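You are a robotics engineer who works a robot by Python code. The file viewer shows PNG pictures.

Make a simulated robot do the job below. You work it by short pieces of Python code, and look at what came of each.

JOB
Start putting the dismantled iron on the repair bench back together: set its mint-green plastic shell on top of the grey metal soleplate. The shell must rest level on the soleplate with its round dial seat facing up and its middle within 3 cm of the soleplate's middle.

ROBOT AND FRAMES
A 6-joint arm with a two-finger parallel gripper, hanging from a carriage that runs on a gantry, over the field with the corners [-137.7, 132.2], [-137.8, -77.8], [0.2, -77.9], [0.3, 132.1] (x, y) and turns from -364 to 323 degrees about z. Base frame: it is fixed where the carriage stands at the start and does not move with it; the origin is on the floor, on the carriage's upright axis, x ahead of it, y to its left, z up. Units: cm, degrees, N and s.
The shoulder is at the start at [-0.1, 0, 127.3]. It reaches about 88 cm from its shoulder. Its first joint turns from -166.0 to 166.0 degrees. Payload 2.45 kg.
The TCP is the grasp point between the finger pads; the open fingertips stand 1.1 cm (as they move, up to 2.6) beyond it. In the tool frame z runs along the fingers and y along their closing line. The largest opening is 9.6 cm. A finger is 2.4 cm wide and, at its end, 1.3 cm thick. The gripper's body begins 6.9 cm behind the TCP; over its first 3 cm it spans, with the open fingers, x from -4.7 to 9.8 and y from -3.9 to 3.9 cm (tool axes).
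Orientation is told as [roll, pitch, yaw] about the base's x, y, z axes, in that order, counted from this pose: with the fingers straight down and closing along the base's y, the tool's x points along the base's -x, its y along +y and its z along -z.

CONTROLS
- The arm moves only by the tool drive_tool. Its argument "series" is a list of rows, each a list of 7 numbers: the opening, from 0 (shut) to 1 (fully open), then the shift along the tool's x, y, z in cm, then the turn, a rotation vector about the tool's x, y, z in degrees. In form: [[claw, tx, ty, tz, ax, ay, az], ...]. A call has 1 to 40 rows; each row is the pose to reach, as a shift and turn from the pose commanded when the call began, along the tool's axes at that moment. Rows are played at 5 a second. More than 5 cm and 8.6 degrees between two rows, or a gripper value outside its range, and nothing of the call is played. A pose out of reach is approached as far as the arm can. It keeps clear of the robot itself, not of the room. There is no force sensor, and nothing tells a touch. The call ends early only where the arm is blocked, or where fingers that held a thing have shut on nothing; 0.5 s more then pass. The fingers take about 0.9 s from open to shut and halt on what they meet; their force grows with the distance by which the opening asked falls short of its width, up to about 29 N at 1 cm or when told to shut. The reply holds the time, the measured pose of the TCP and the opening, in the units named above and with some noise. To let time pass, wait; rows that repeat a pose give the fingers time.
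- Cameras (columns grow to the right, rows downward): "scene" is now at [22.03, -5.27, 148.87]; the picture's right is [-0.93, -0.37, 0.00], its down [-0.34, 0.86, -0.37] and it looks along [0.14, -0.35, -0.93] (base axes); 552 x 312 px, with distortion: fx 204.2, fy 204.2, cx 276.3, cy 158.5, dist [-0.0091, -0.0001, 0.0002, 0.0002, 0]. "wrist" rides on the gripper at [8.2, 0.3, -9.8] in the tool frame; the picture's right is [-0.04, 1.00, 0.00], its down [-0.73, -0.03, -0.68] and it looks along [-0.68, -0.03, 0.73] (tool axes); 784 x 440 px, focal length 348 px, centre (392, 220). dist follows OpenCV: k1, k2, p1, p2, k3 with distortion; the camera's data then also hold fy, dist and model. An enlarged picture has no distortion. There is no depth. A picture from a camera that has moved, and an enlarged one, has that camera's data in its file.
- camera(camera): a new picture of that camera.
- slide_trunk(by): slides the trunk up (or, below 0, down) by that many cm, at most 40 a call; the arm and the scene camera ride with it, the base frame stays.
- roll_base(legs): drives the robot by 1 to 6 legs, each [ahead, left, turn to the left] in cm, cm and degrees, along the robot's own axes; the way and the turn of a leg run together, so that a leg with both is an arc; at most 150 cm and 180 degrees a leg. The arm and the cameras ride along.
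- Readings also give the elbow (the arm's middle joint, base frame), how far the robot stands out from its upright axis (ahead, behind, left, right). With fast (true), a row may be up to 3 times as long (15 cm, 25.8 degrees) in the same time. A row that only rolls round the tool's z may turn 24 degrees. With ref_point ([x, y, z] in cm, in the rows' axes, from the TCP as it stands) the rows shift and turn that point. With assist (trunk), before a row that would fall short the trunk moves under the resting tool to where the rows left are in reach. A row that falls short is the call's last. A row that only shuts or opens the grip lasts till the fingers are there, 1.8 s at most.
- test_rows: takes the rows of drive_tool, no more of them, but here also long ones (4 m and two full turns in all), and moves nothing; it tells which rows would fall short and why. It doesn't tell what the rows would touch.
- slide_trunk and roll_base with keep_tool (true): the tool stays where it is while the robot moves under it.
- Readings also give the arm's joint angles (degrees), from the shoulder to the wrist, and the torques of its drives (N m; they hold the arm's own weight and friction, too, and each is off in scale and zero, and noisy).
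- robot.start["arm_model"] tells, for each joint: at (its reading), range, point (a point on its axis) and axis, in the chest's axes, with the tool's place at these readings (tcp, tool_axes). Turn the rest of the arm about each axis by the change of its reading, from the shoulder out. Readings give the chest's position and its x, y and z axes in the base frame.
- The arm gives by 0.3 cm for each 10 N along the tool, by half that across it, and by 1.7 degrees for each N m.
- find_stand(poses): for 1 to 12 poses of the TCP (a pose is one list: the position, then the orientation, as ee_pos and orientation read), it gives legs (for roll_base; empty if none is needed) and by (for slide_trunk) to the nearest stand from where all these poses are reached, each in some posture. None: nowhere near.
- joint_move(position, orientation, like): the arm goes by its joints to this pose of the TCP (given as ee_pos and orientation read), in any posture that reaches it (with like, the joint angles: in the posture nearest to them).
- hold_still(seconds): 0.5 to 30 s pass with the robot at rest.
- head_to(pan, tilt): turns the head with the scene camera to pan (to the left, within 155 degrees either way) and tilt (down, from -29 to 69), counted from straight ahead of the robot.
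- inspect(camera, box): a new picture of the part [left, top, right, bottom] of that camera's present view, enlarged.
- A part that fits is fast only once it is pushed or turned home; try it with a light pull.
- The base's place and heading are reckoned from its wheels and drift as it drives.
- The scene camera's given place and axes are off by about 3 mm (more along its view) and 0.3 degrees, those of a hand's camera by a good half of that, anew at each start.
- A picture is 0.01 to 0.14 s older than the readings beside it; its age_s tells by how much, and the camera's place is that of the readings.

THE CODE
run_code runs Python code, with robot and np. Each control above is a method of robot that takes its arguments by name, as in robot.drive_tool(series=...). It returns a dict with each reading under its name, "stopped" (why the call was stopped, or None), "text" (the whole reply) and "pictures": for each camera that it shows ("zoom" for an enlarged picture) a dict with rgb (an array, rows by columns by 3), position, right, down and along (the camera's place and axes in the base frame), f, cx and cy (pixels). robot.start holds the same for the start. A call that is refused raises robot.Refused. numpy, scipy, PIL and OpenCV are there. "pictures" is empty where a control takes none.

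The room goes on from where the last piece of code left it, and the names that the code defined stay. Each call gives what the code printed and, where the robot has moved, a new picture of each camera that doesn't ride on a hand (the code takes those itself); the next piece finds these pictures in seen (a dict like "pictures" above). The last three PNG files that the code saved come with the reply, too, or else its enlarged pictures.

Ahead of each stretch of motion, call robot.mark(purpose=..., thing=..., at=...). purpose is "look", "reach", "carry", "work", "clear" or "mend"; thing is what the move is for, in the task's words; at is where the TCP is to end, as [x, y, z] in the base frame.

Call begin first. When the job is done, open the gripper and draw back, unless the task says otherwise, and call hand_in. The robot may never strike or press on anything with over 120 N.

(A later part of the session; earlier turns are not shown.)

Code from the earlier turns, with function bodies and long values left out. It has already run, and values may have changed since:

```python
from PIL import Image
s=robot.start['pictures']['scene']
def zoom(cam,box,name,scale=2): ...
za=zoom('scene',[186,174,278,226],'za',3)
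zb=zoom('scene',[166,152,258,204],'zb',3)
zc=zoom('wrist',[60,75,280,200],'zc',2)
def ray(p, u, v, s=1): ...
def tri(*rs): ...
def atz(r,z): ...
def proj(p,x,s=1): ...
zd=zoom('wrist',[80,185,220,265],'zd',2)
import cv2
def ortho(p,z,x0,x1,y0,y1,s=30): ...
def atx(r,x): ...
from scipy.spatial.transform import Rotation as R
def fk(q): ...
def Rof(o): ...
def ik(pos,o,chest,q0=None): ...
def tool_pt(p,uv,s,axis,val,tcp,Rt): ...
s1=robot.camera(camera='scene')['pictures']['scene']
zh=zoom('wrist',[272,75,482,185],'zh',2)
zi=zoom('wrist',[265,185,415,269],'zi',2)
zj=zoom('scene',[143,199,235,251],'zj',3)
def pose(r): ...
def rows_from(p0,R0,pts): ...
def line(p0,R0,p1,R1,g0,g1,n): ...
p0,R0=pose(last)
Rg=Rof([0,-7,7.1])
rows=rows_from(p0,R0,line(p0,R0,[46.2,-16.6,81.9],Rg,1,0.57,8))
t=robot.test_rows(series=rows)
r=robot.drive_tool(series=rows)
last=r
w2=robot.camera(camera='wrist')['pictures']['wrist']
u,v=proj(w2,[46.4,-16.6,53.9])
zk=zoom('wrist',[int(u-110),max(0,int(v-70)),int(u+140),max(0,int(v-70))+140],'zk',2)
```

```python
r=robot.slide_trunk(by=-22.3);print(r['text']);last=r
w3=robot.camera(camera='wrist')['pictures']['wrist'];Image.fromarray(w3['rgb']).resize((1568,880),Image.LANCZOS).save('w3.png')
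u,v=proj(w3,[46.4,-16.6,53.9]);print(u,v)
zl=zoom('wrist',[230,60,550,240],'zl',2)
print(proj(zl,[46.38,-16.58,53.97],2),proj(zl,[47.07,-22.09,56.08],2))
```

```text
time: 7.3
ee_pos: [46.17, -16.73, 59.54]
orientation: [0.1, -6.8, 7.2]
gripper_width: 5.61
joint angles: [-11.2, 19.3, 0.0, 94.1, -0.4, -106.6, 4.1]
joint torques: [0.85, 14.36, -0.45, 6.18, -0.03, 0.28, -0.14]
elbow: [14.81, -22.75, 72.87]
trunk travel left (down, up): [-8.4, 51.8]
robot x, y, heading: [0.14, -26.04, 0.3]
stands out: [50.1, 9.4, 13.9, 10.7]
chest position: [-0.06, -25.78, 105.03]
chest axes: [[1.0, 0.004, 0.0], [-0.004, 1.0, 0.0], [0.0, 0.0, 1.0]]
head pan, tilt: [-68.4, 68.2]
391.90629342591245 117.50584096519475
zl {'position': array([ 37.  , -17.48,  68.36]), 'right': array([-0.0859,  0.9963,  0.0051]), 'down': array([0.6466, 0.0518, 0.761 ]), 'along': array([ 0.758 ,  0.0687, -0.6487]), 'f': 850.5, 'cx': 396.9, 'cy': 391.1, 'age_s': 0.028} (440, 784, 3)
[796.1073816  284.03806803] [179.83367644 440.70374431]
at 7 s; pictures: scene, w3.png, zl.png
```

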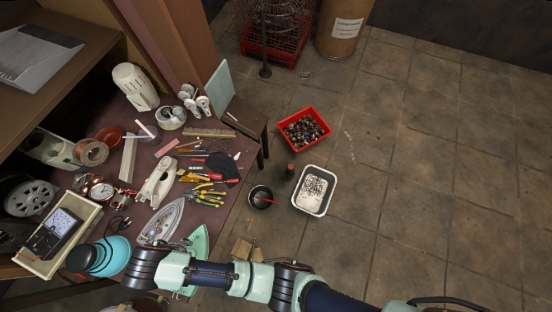

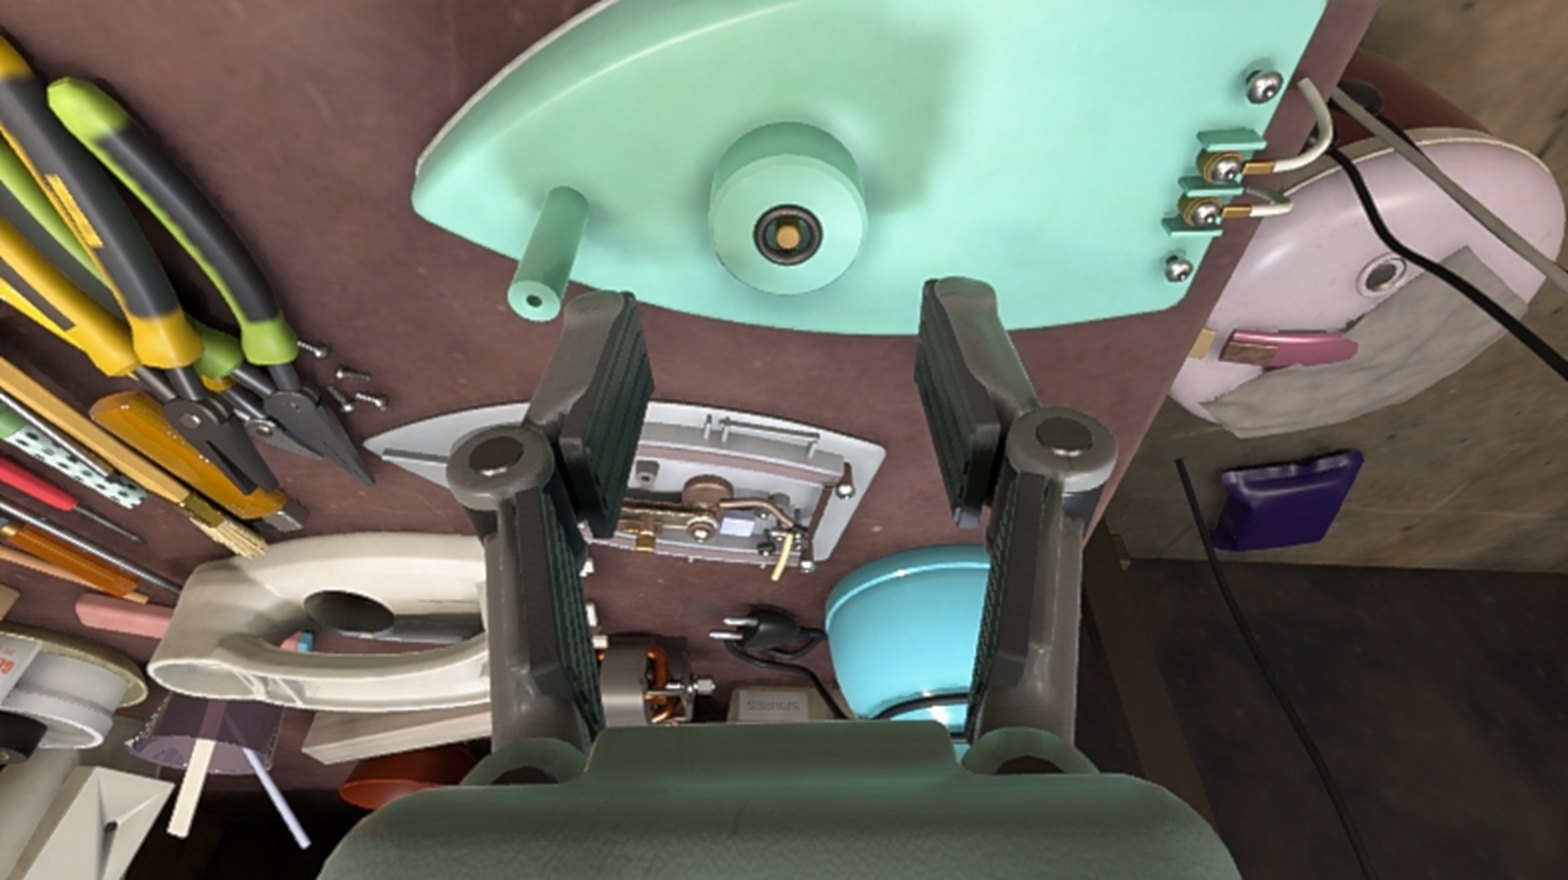

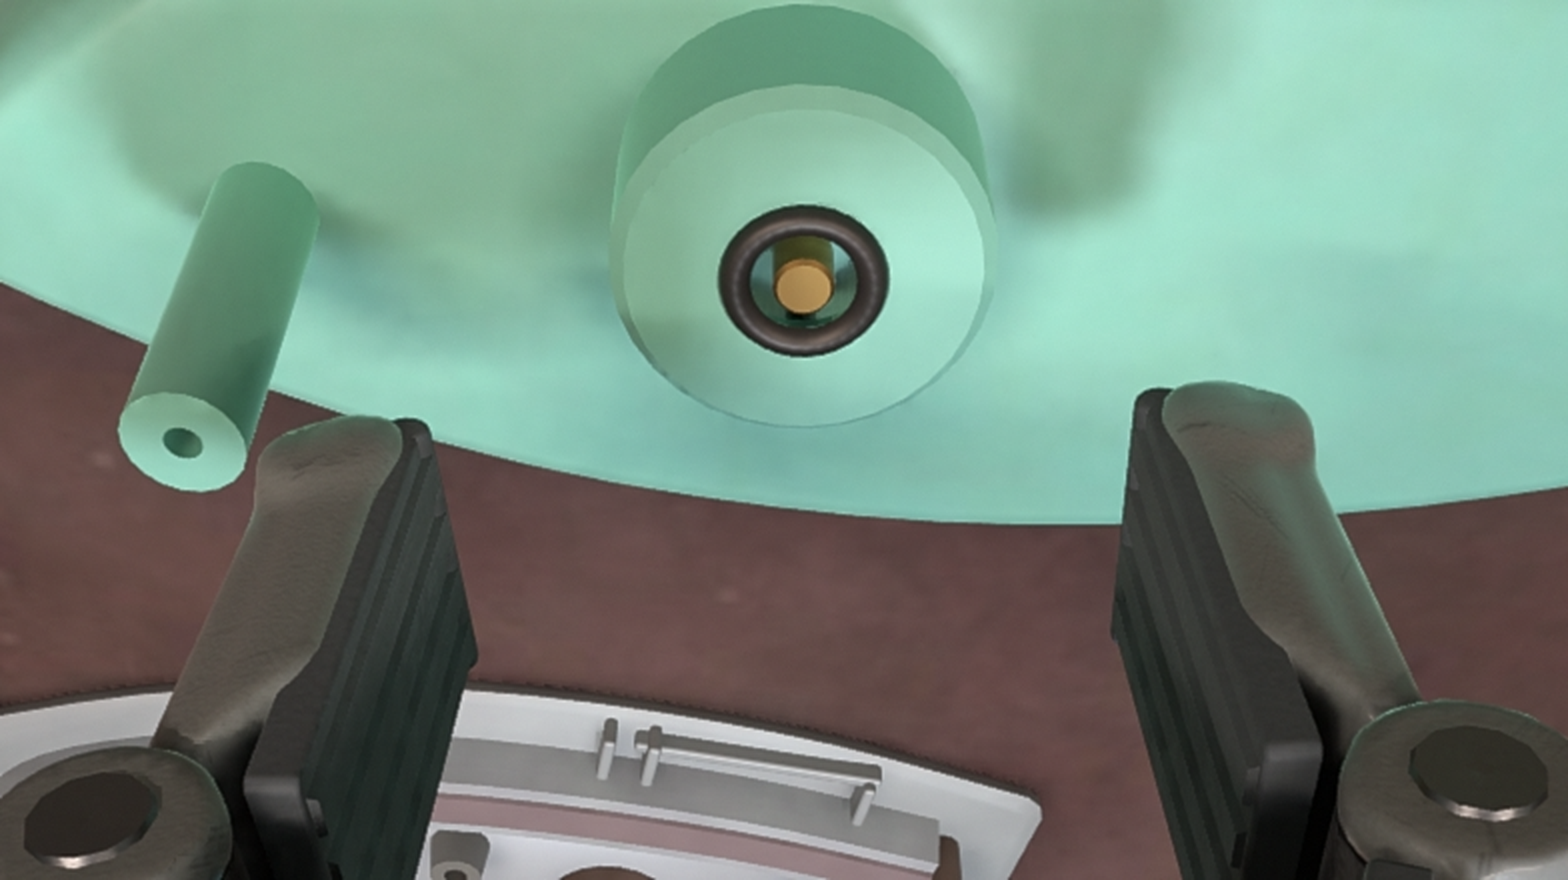

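```python
print('dial',tri(ray(zc,580,618,2),ray(zh,641,621,2),ray(zl,804,286,2)))
print('post',tri(ray(zc,204,737,2),ray(zh,272,747,2),ray(zl,183,442,2)))
print('scrR',tri(ray(zc,1120,358,2),ray(zh,1304,342,2),ray(w3,1266,90,2)))
print('scrL',tri(ray(zc,1260,609,2),ray(zh,1321,616,2),ray(w3,1180,272,2)))
for z in (53.6,53.8): print('dial edges',atz(ray(zl,610,260,2),z),atz(ray(zl,997,250,2),z),atz(ray(zl,804,85,2),z))
for x in (44.45,44.55): print('dial base',atx(ray(zl,804,4,2),x),atx(ray(zl,804,85,2),x))
tcp,Rt=pose(last)
for uv,y in [((1137,400),2.8),((1112,635),2.8),((428,430),-2.8),((478,660),-2.8),((1265,755),2.8),((303,785),-2.8)]: print('pad',tool_pt(zl,uv,2,1,y,tcp,Rt))
for uv in [(1215,381),(1155,389),(360,416),(410,420)]: print('tip',tool_pt(zl,uv,2,0,1.2,tcp,Rt))
print('sole tip',tri(ray(zd,217,448,2),ray(w3,362,444,2)))
print('sole rearR',tri(ray(zi,1440,260,2),ray(zk,900,538,2),ray(w3,884,446,2)))
print('termR',tri(ray(zi,1332,403,2),ray(zk,819,631,2),ray(w3,846,493,2)))
print('termL',tri(ray(zi,1286,692,2),ray(zk,741,877,2),ray(w3,807,570,2)))
print('boss1',tri(ray(zd,738,567,2),ray(zi,495,481,2),ray(zk,201,645,2)))
print('spindle',tri(ray(zi,775,606,2),ray(zk,402,750,2),ray(w3,645,549,2)))
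```

```text
dial (array([ 46.34, -16.53,  54.04]), [0.02, 0.04, 0.03])
post (array([ 47.06, -22.07,  56.1 ]), [0.01, 0.02, 0.02])
scrR (array([42.66, -6.44, 52.81]), [0.03, 0.05, 0.03])
scrL (array([47.4 , -5.82, 52.78]), [0.04, 0.05, 0.04])
dial edges [ 46.50371856 -18.40201526  53.6       ] [ 46.07947166 -14.62925007  53.6       ] [ 44.56263279 -16.66374484  53.6       ]
dial edges [ 46.37494188 -18.38952183  53.8       ] [ 45.95644359 -14.66787812  53.8       ] [ 44.46015809 -16.67480521  53.8       ]
dial base [ 44.45       -16.66207309  52.26475003] [ 44.45       -16.6759016   53.81982556]
dial base [ 44.55       -16.6510942   52.04870641] [ 44.55       -16.66510833  53.62465543]
pad [1.18 2.8  1.9 ]
pad [-1.11  2.8   1.87]
pad [ 1.05 -2.8   2.03]
pad [-1.32 -2.8   2.06]
pad [ 1.61  2.8  -2.72]
pad [ 1.29 -2.8  -2.39]
tip [1.2  3.44 2.11]
tip [1.2  2.96 2.02]
tip [ 1.2  -3.32  2.03]
tip [ 1.2  -2.9   1.94]
sole tip (array([ 59.64, -32.39,  50.28]), [0.04, 0.04])
sole rearR (array([ 58.23, -11.5 ,  50.23]), [0.05, 0.04, 0.02])
termR (array([ 59.4 , -13.02,  51.85]), [0.05, 0.03, 0.05])
termL (array([ 65.13, -13.94,  52.07]), [0.04, 0.05, 0.01])
boss1 (array([ 60.97, -25.09,  51.46]), [0.05, 0.01, 0.04])
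spindle (array([ 61.72, -20.97,  53.35]), [0.03, 0.05, 0.03])
at 7 s; pictures: none, as the robot has not moved
```

```python
p0,R0=pose(last)
pg=np.array([46.12,-16.58,55.08])
pts=line(p0,R0,pg,R0,0.57,0.53,6)+[(0,pg,R0)]
r=robot.drive_tool(series=rows_from(p0,R0,pts));print(r['text']);last=r;grasp=r
w4=robot.camera(camera='wrist')['pictures']['wrist'];Image.fromarray(w4['rgb']).resize((1568,880),Image.LANCZOS).save('w4.png')
print(w4['position'],proj(w4,[46.34,-16.53,54.04],2),proj(w4,[47.06,-22.07,56.1],2),proj(w4,[42.66,-6.44,52.81],2))
```

```text
time: 9.5
ee_pos: [46.02, -16.62, 55.05]
orientation: [0.3, -7.1, 7.2]
gripper_width: 3.59
joint angles: [-11.3, 17.3, 0.0, 88.3, -0.3, -98.5, 4.2]
joint torques: [0.83, 14.01, -0.19, 6.24, -0.09, 0.22, -0.15]
elbow: [13.72, -23.23, 72.09]
joints allow a turn about the tool's z of: [160.0, -170.0]
trunk travel left (down, up): [-8.4, 51.8]
robot x, y, heading: [0.14, -26.04, 0.3]
stands out: [50.0, 9.4, 13.2, 10.7]
chest position: [-0.06, -25.78, 105.03]
chest axes: [[1.0, 0.004, 0.0], [-0.004, 1.0, 0.0], [0.0, 0.0, 1.0]]
head pan, tilt: [-68.4, 68.2]
[ 36.94 -17.44  63.71] [785.47586033 373.12757109] [470.34498254 466.97208346] [1378.1879901   204.67191177]
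at 10 s; pictures: scene, w4.png
```

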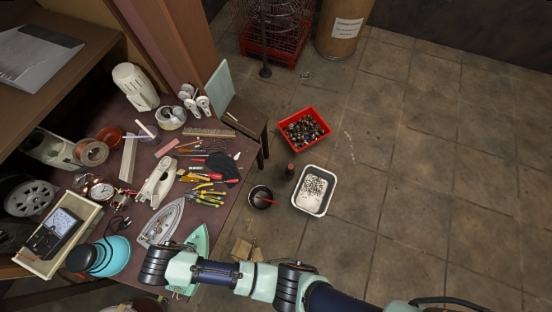

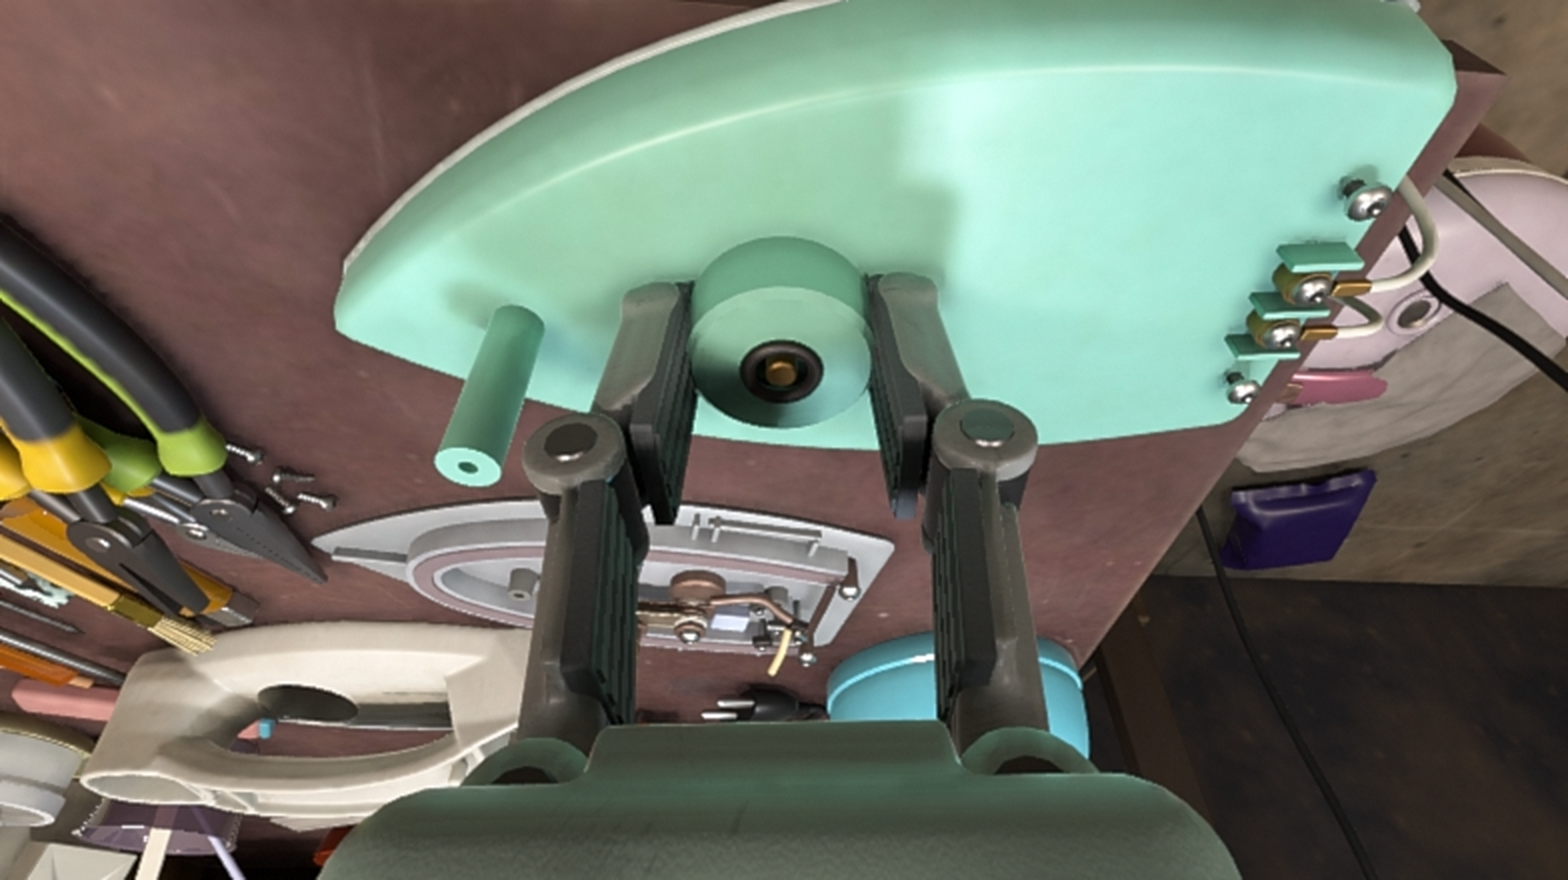

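```python
robot.mark(purpose='carry',thing='mint-green plastic shell',at=[60.9,-22.15,56.5])
p0,R0=pose(last)
p1=np.array([60.92,-22.15,59.6]);n=14;pts=[]
c1=p0+[0,0,6.5];c2=p1+[-5,2,1.5]
for i in range(1,n+1):
    t=i/n;t=t*t*(3-2*t)
    p=(1-t)**3*p0+3*t*(1-t)**2*c1+3*t*t*(1-t)*c2+t**3*p1
    a=(p[0]-p0[0])/(p1[0]-p0[0])
    pts.append((0,p,R.from_euler('z',-15.7*a,degrees=True).as_matrix()@R0))
rows=rows_from(p0,R0,pts)
t=robot.test_rows(series=rows);print(t['text'])
if 'every row is in reach' in t['text']:
    r=robot.drive_tool(series=rows);print(r['text']);last=r
    w5=robot.camera(camera='wrist')['pictures']['wrist'];Image.fromarray(w5['rgb']).resize((1568,880),Image.LANCZOS).save('w5.png')
    zm=zoom('scene',[110,185,230,253],'zm',3)
```

```text
every row is in reach
time: 12.9
ee_pos: [60.95, -22.06, 59.46]
orientation: [-0.1, -7.1, -8.3]
gripper_width: 3.59
joint angles: [-3.9, 45.9, 0.0, 48.3, -1.6, -87.2, 12.4]
joint torques: [0.58, 21.9, 0.03, 7.21, 0.0, 0.19, -0.15]
elbow: [28.03, -23.63, 83.35]
joints allow a turn about the tool's z of: [160.0, -180.0]
trunk travel left (down, up): [-8.4, 51.8]
robot x, y, heading: [0.14, -26.04, 0.3]
stands out: [64.9, 9.4, 9.4, 10.7]
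chest position: [-0.08, -25.78, 105.03]
chest axes: [[1.0, 0.004, -0.0001], [-0.004, 1.0, 0.0], [0.0001, 0.0, 1.0]]
head pan, tilt: [-68.4, 68.2]
zm {'position': array([ 22.07, -31.03, 126.61]), 'right': array([-0.9285, -0.3712,  0.0001]), 'down': array([-0.3447,  0.862 , -0.3717]), 'along': array([ 0.1379, -0.3451, -0.9284]), 'f': 928.5, 'cx': 762.8, 'cy': -119.6, 'age_s': 0.041} (315, 552, 3)
at 13 s; pictures: scene, w5.png, zm.png
```

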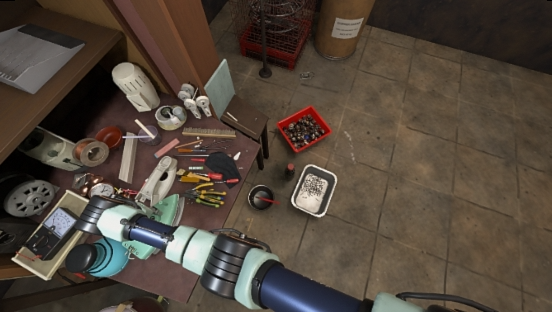

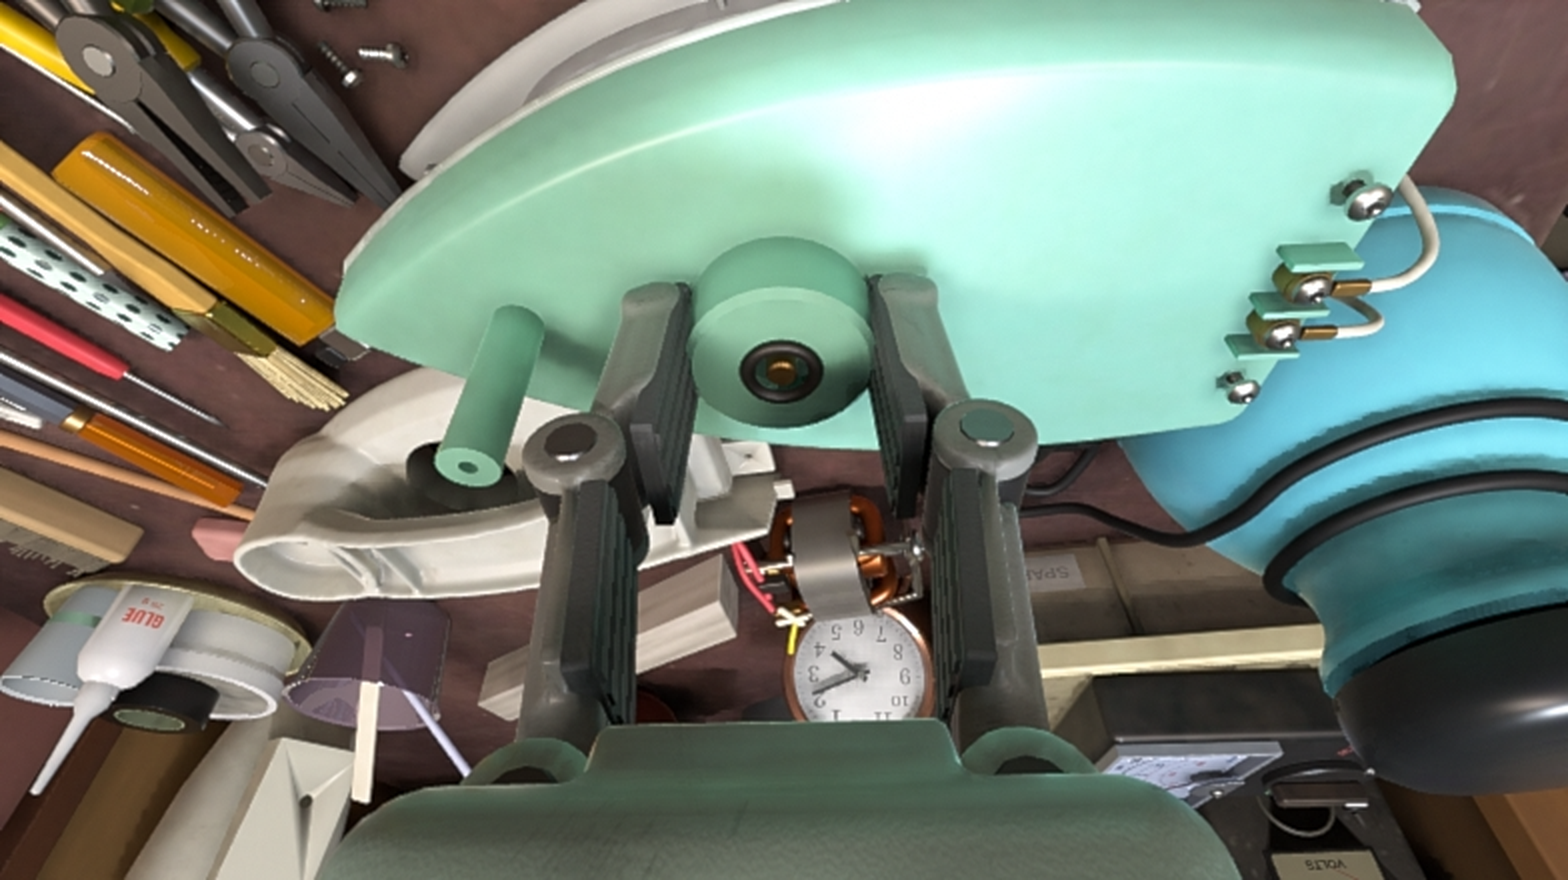

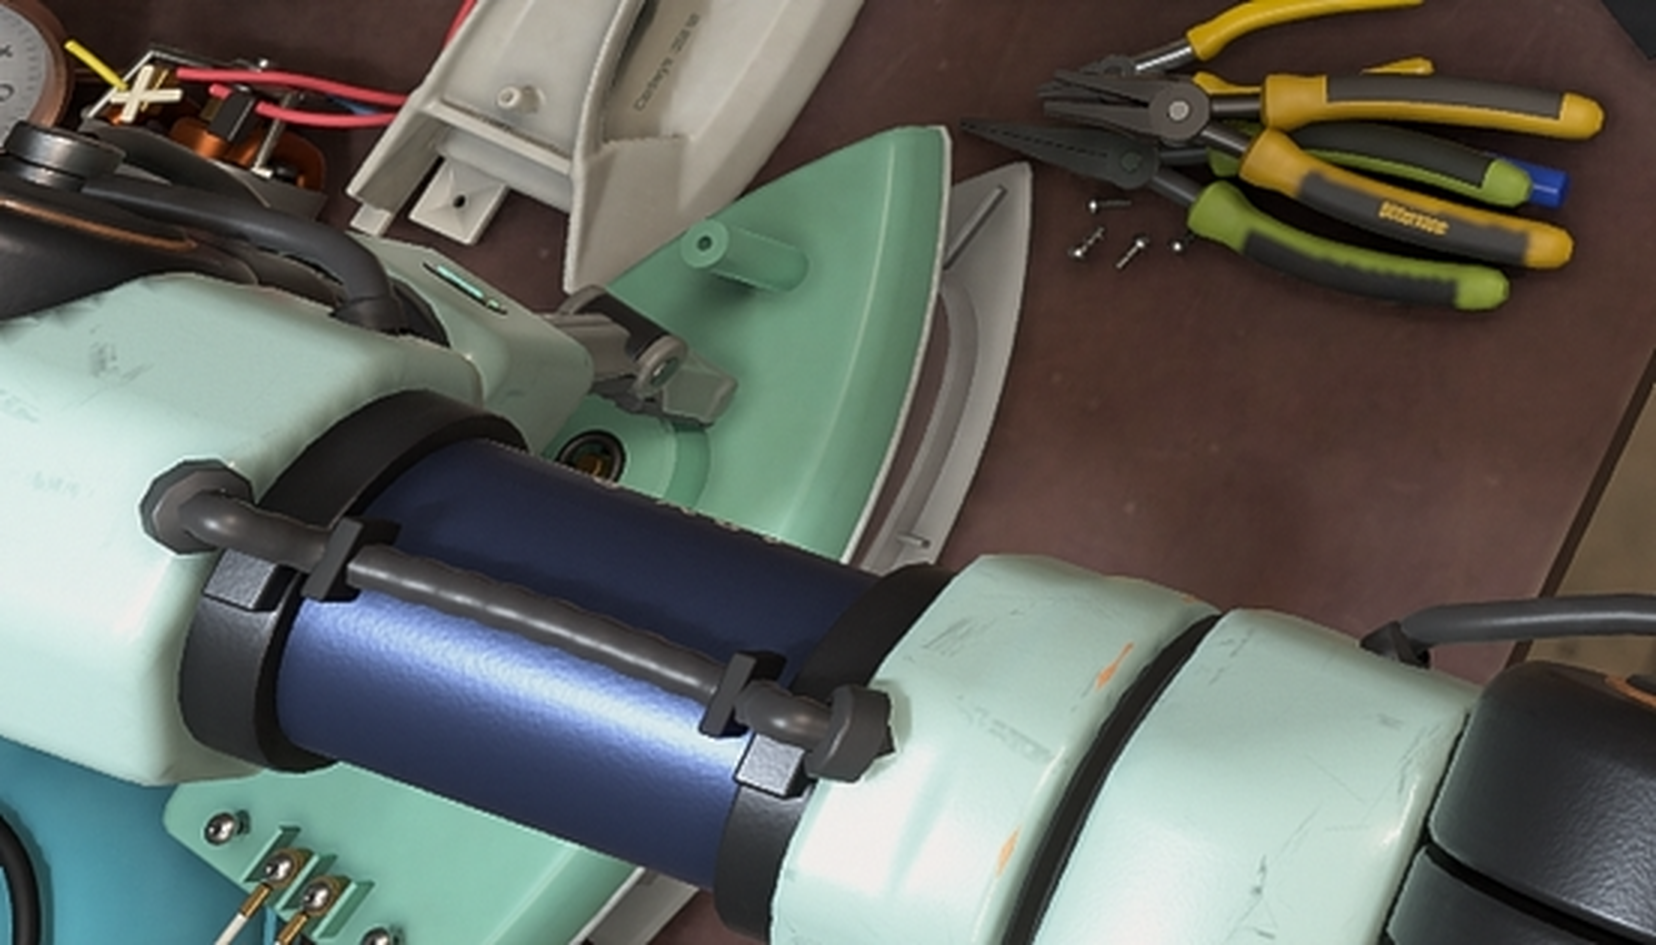

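```python
print('sole tip seen at (400,163), predicted',proj(w5,[59.64,-32.39,50.28],2))
def gray(p): return cv2.cvtColor(p['rgb'],cv2.COLOR_RGB2GRAY)
def slip(a,b):
    out=[]
    for u,v in [(234,233),(390,186),(685,101),(655,145)]:
        A=cv2.resize(gray(a)[v-9:v+10,u-9:u+10],None,fx=4,fy=4,interpolation=cv2.INTER_CUBIC)
        B=cv2.resize(gray(b)[v-24:v+25,u-24:u+25],None,fx=4,fy=4,interpolation=cv2.INTER_CUBIC)
        m=cv2.minMaxLoc(cv2.matchTemplate(B,A,cv2.TM_CCOEFF_NORMED))[3]
        out.append((m[0]/4-15,m[1]/4-15))
    return np.array(out)
zc_=59.5;tq=last['joint torques'][1]
for zt in (58.2,57.6,56.9,56.35,55.85,55.35):
    p0,R0=pose(last);dz=zt-zc_;zc_=zt
    r=robot.drive_tool(series=rows_from(p0,R0,line(p0,R0,p0+[0,0,dz],R0,0,0,2 if dz<-1 else 1)));last=r
    w6=robot.camera(camera='wrist')['pictures']['wrist'];sl=slip(w5,w6)
    print(zt,r['time'],r['ee_pos'],r['orientation'],r['gripper_width'],r['joint torques'],r['stopped'],sl.tolist())
    if r['stopped'] or r['joint torques'][1]<tq-2.2 or np.abs(sl).max()>1.5: break
Image.fromarray(w6['rgb']).resize((1568,880),Image.LANCZOS).save('w6.png')
zn=zoom('scene',[110,185,230,253],'zn',3)
```

```text
sole tip seen at (400,163), predicted [398.8357337  169.28279269]
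58.2 13.8 [61.22, -21.96, 58.29] [-0.1, -7.0, -8.3] 3.59 [0.72, 22.34, -0.43, 7.0, 0.04, 0.32, -0.16] None [[0.0, 0.0], [0.0, 0.0], [0.0, 0.0], [0.0, 0.0]]
57.6 14.4 [61.07, -22.02, 57.7] [-0.1, -7.0, -8.3] 3.59 [0.72, 22.16, -0.49, 7.47, 0.05, 0.21, -0.18] None [[0.25, -0.25], [0.0, 0.0], [0.0, 0.0], [0.0, 0.0]]
56.9 15.1 [60.97, -22.13, 56.77] [-0.1, -7.0, -8.3] 3.59 [0.39, 23.07, -0.12, 6.83, 0.02, 0.33, -0.11] None [[0.0, -0.25], [0.0, 0.0], [0.0, 0.0], [0.0, 0.0]]
56.35 15.6 [61.12, -22.0, 56.66] [0.0, -7.1, -8.3] 3.59 [1.09, 20.21, -0.44, 5.8, 0.09, 0.49, -0.17] None [[-12.5, 13.5], [0.0, 0.0], [0.0, 0.0], [0.0, 0.0]]
zn {'position': array([ 22.08, -31.03, 126.63]), 'right': array([-0.9285, -0.3712,  0.    ]), 'down': array([-0.3446,  0.862 , -0.3718]), 'along': array([ 0.138 , -0.3452, -0.9283]), 'f': 928.5, 'cx': 762.8, 'cy': -119.6, 'age_s': 0.049} (315, 552, 3)
at 16 s; pictures: scene, w6.png, zn.png
```

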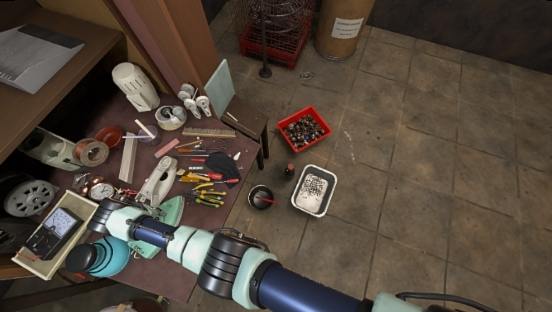

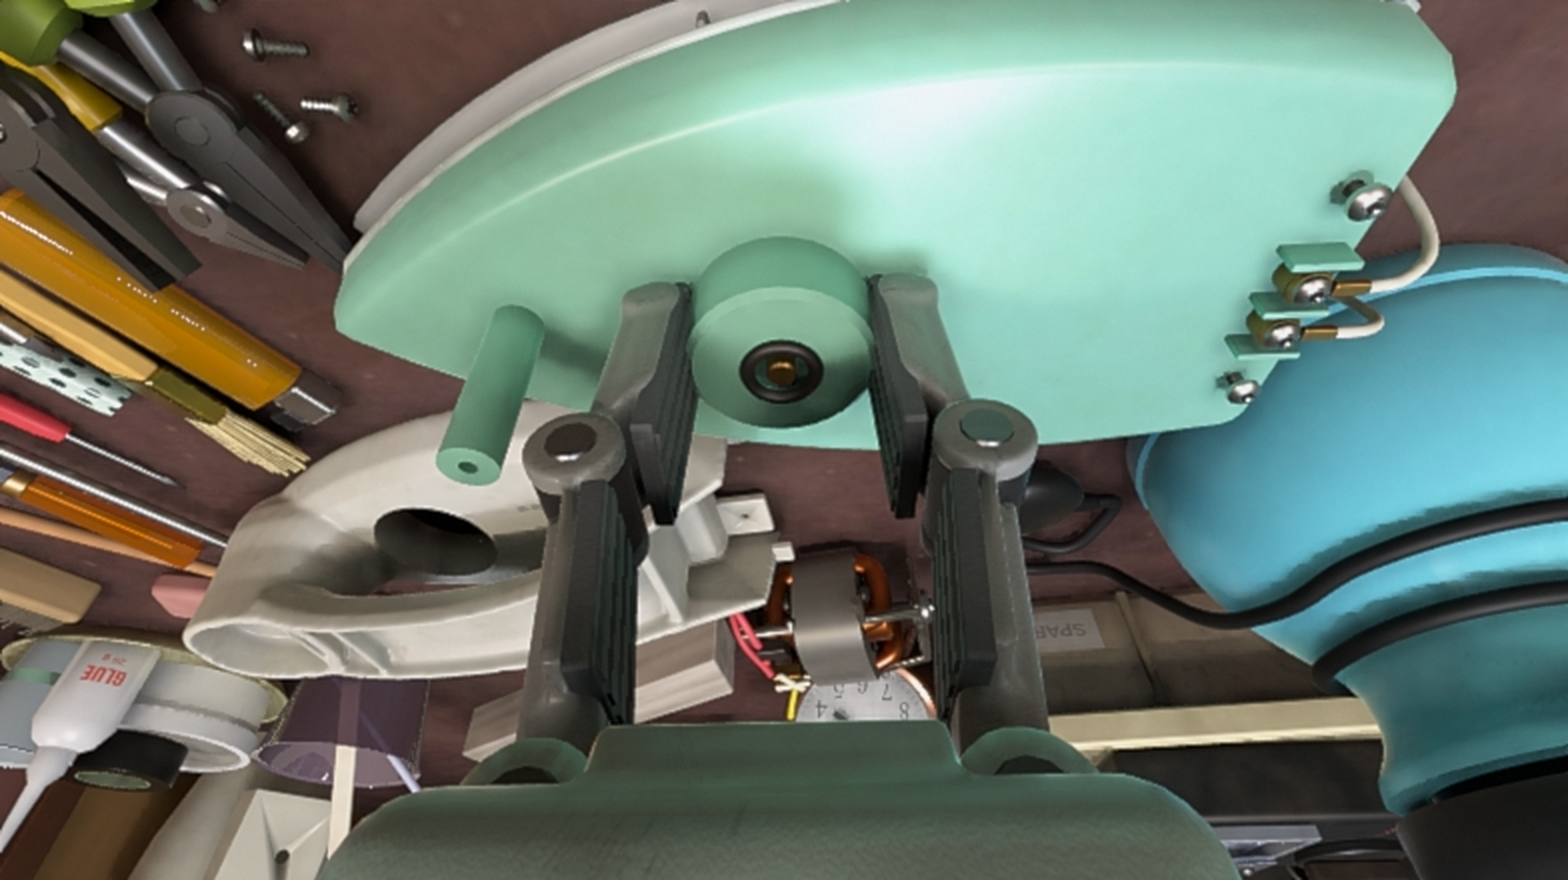

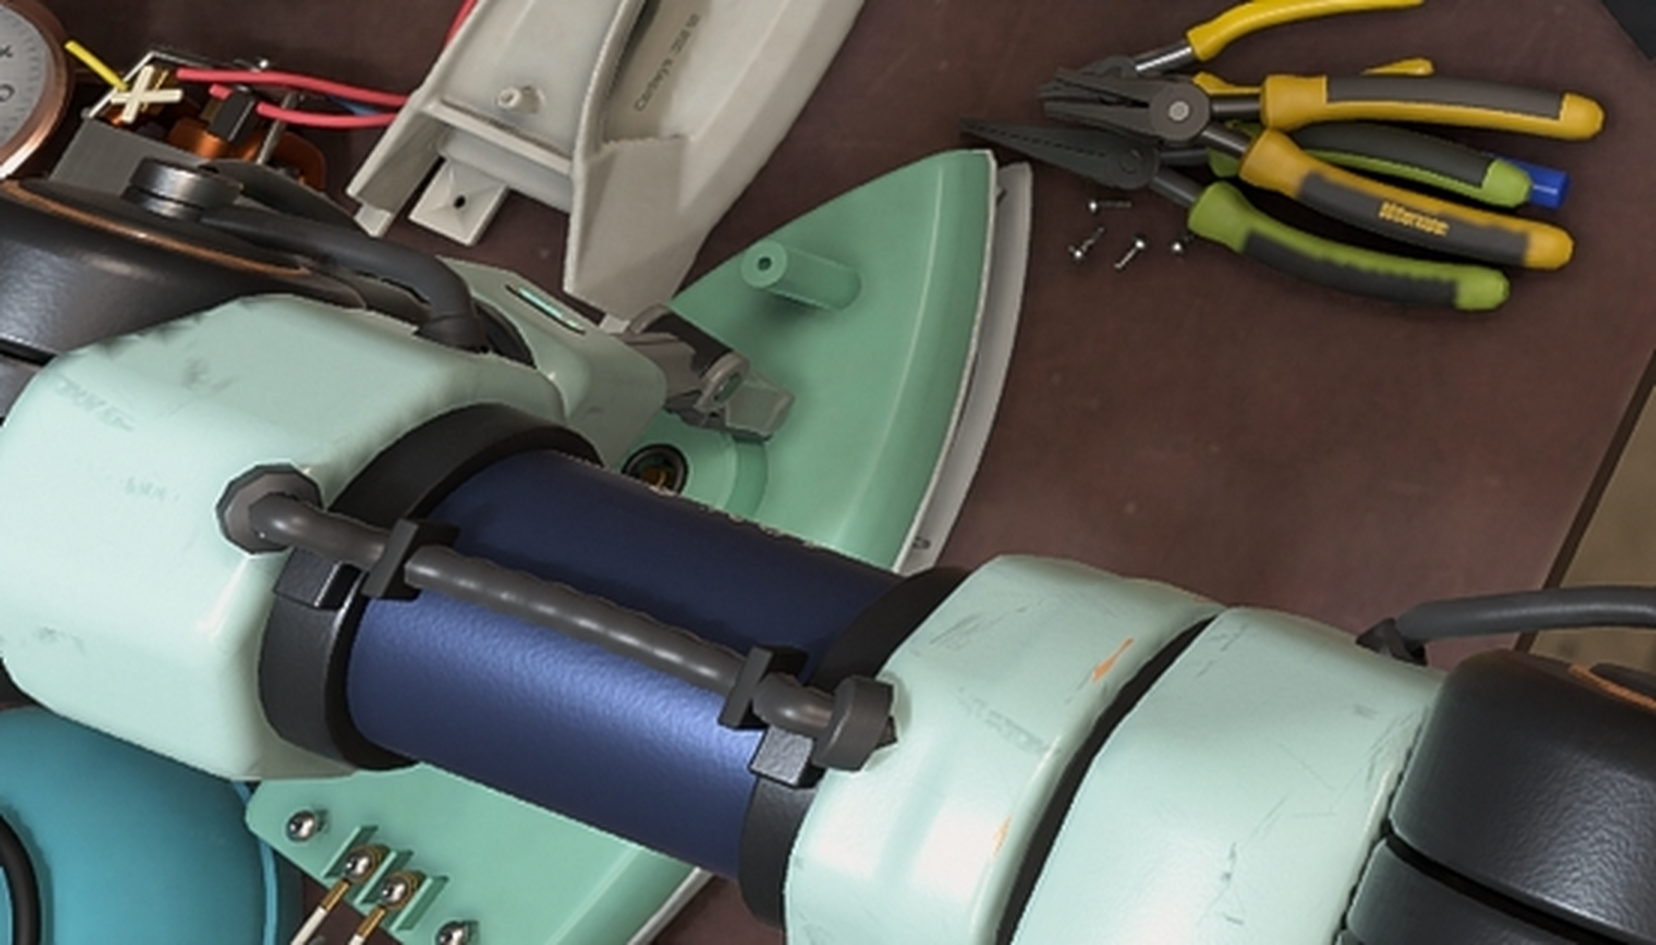

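```python
for i in range(4):
    r=robot.camera(camera='wrist');print({k:v for k,v in r.items() if k in('time','ee_pos','joint torques')},r['pictures']['wrist']['position'])
print(w4['position'],w5['position'],w6['position'])
# descent seen by the scene camera
a=atz(ray(zm,705,243,3),56.1+59.5-55.05);print(a)
for dz in (2.8,2.9,3.0,3.15): print(dz,proj(zn,a-[0,0,dz],3))
zo=zoom('wrist',[150,0,430,158],'zo',2)
```

```text
{} [ 51.95 -20.31  65.32]
{} [ 51.95 -20.31  65.32]
{} [ 51.95 -20.31  65.32]
{} [ 51.95 -20.31  65.32]
[ 36.94 -17.44  63.71] [ 52.   -20.3   68.29] [ 51.95 -20.31  65.32]
[ 60.82238183 -27.62669136  60.55      ]
2.8 [766.63787554 263.5066793 ]
2.9 [768.71039855 264.17948158]
3.0 [770.7772877  264.85045494]
3.15 [773.86710809 265.85350203]
zo {'position': array([ 51.95, -20.31,  65.32]), 'right': array([0.1833, 0.9831, 0.0054]), 'down': array([ 0.6336, -0.1223,  0.7639]), 'along': array([ 0.7517, -0.1366, -0.6452]), 'f': 968.9, 'cx': 676.1, 'cy': 612.7, 'age_s': 0.039} (440, 784, 3)
at 16 s; pictures: zo.png
```

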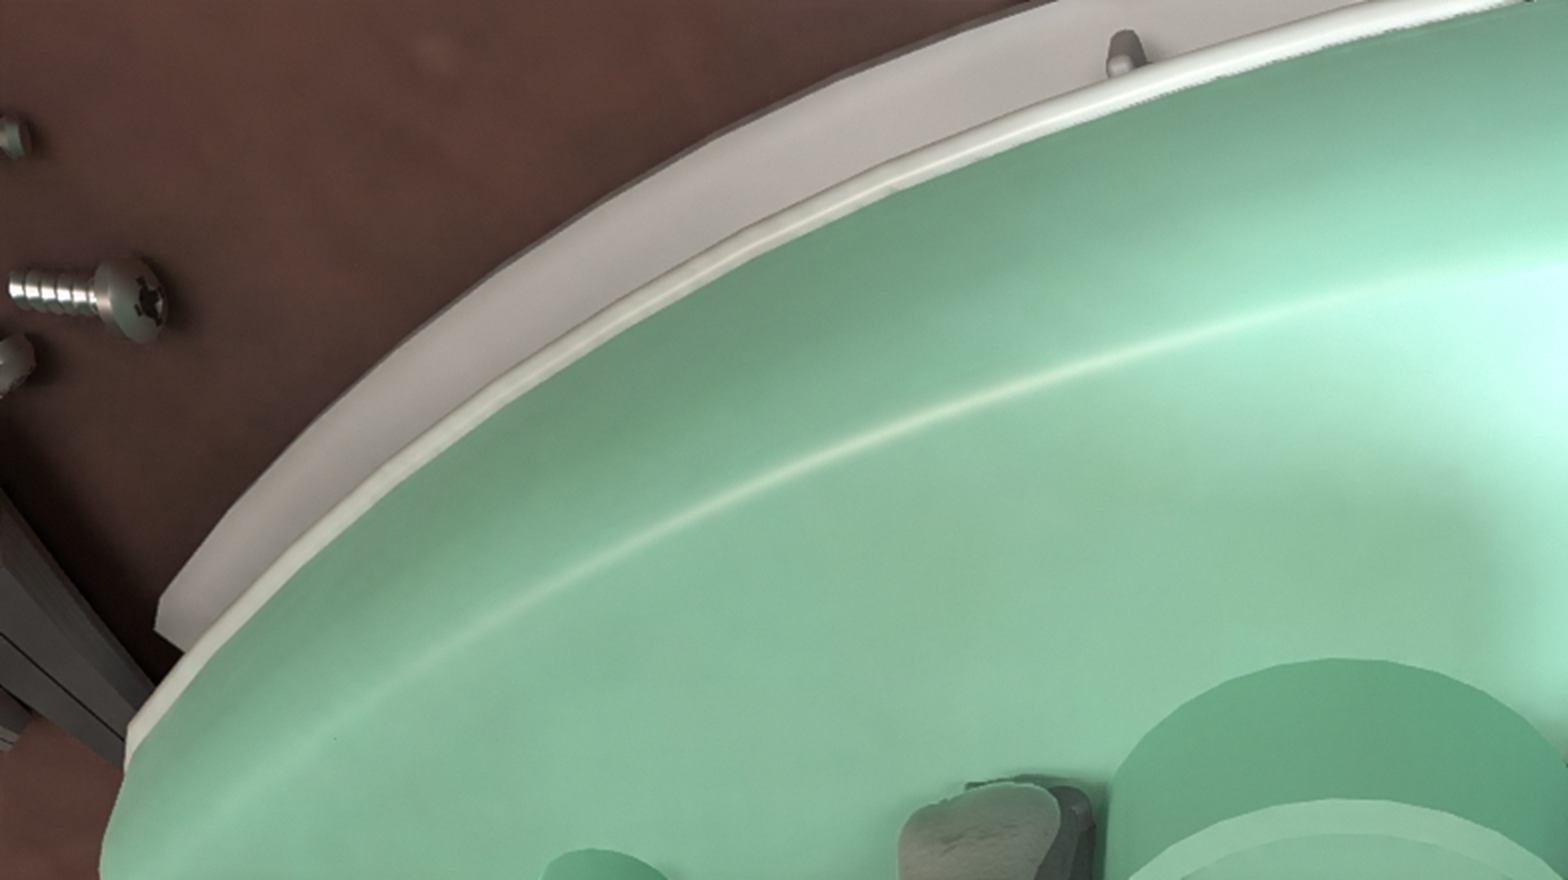

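```python
robot.mark(purpose='clear',thing='mint-green plastic shell',at=[52,-20.7,65])
p0,R0=pose(last)
r=robot.drive_tool(series=rows_from(p0,R0,[(0.54,p0,R0)]));last=r;print(r['text'])
w7=robot.camera(camera='wrist')['pictures']['wrist'];print(slip(w6,w7),w7['position'])
Image.fromarray(w7['rgb']).resize((1568,880),Image.LANCZOS).save('w7.png')
zp=zoom('scene',[110,185,230,253],'zp',3)
```

```text
time: 16.4
ee_pos: [61.16, -22.08, 56.37]
orientation: [0.1, -7.1, -8.8]
gripper_width: 5.16
joint angles: [-3.9, 46.7, 0.0, 40.7, -1.6, -80.4, 13.0]
joint torques: [0.74, 20.99, 0.06, 6.47, -0.03, 0.16, -0.13]
elbow: [28.23, -23.92, 83.52]
joints allow a turn about the tool's z of: [160.0, -180.0]
trunk travel left (down, up): [-8.4, 51.8]
robot x, y, heading: [0.14, -26.04, 0.3]
stands out: [65.0, 9.4, 9.4, 10.7]
chest position: [-0.06, -25.78, 105.03]
chest axes: [[1.0, 0.004, 0.0], [-0.004, 1.0, 0.0], [0.0, 0.0, 1.0]]
head pan, tilt: [-68.4, 68.2]
[[ -2.5    4.  ]
 [  3.25  -0.5 ]
 [ -6.   -12.25]
 [ -0.75  -9.25]] [ 51.95 -20.21  65.04]
zp {'position': array([ 22.08, -31.03, 126.61]), 'right': array([-0.9285, -0.3712,  0.    ]), 'down': array([-0.3446,  0.862 , -0.3717]), 'along': array([ 0.138 , -0.3451, -0.9284]), 'f': 928.5, 'cx': 762.8, 'cy': -119.6, 'age_s': 0.019} (315, 552, 3)
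at 16 s; pictures: scene, w7.png, zp.png
```

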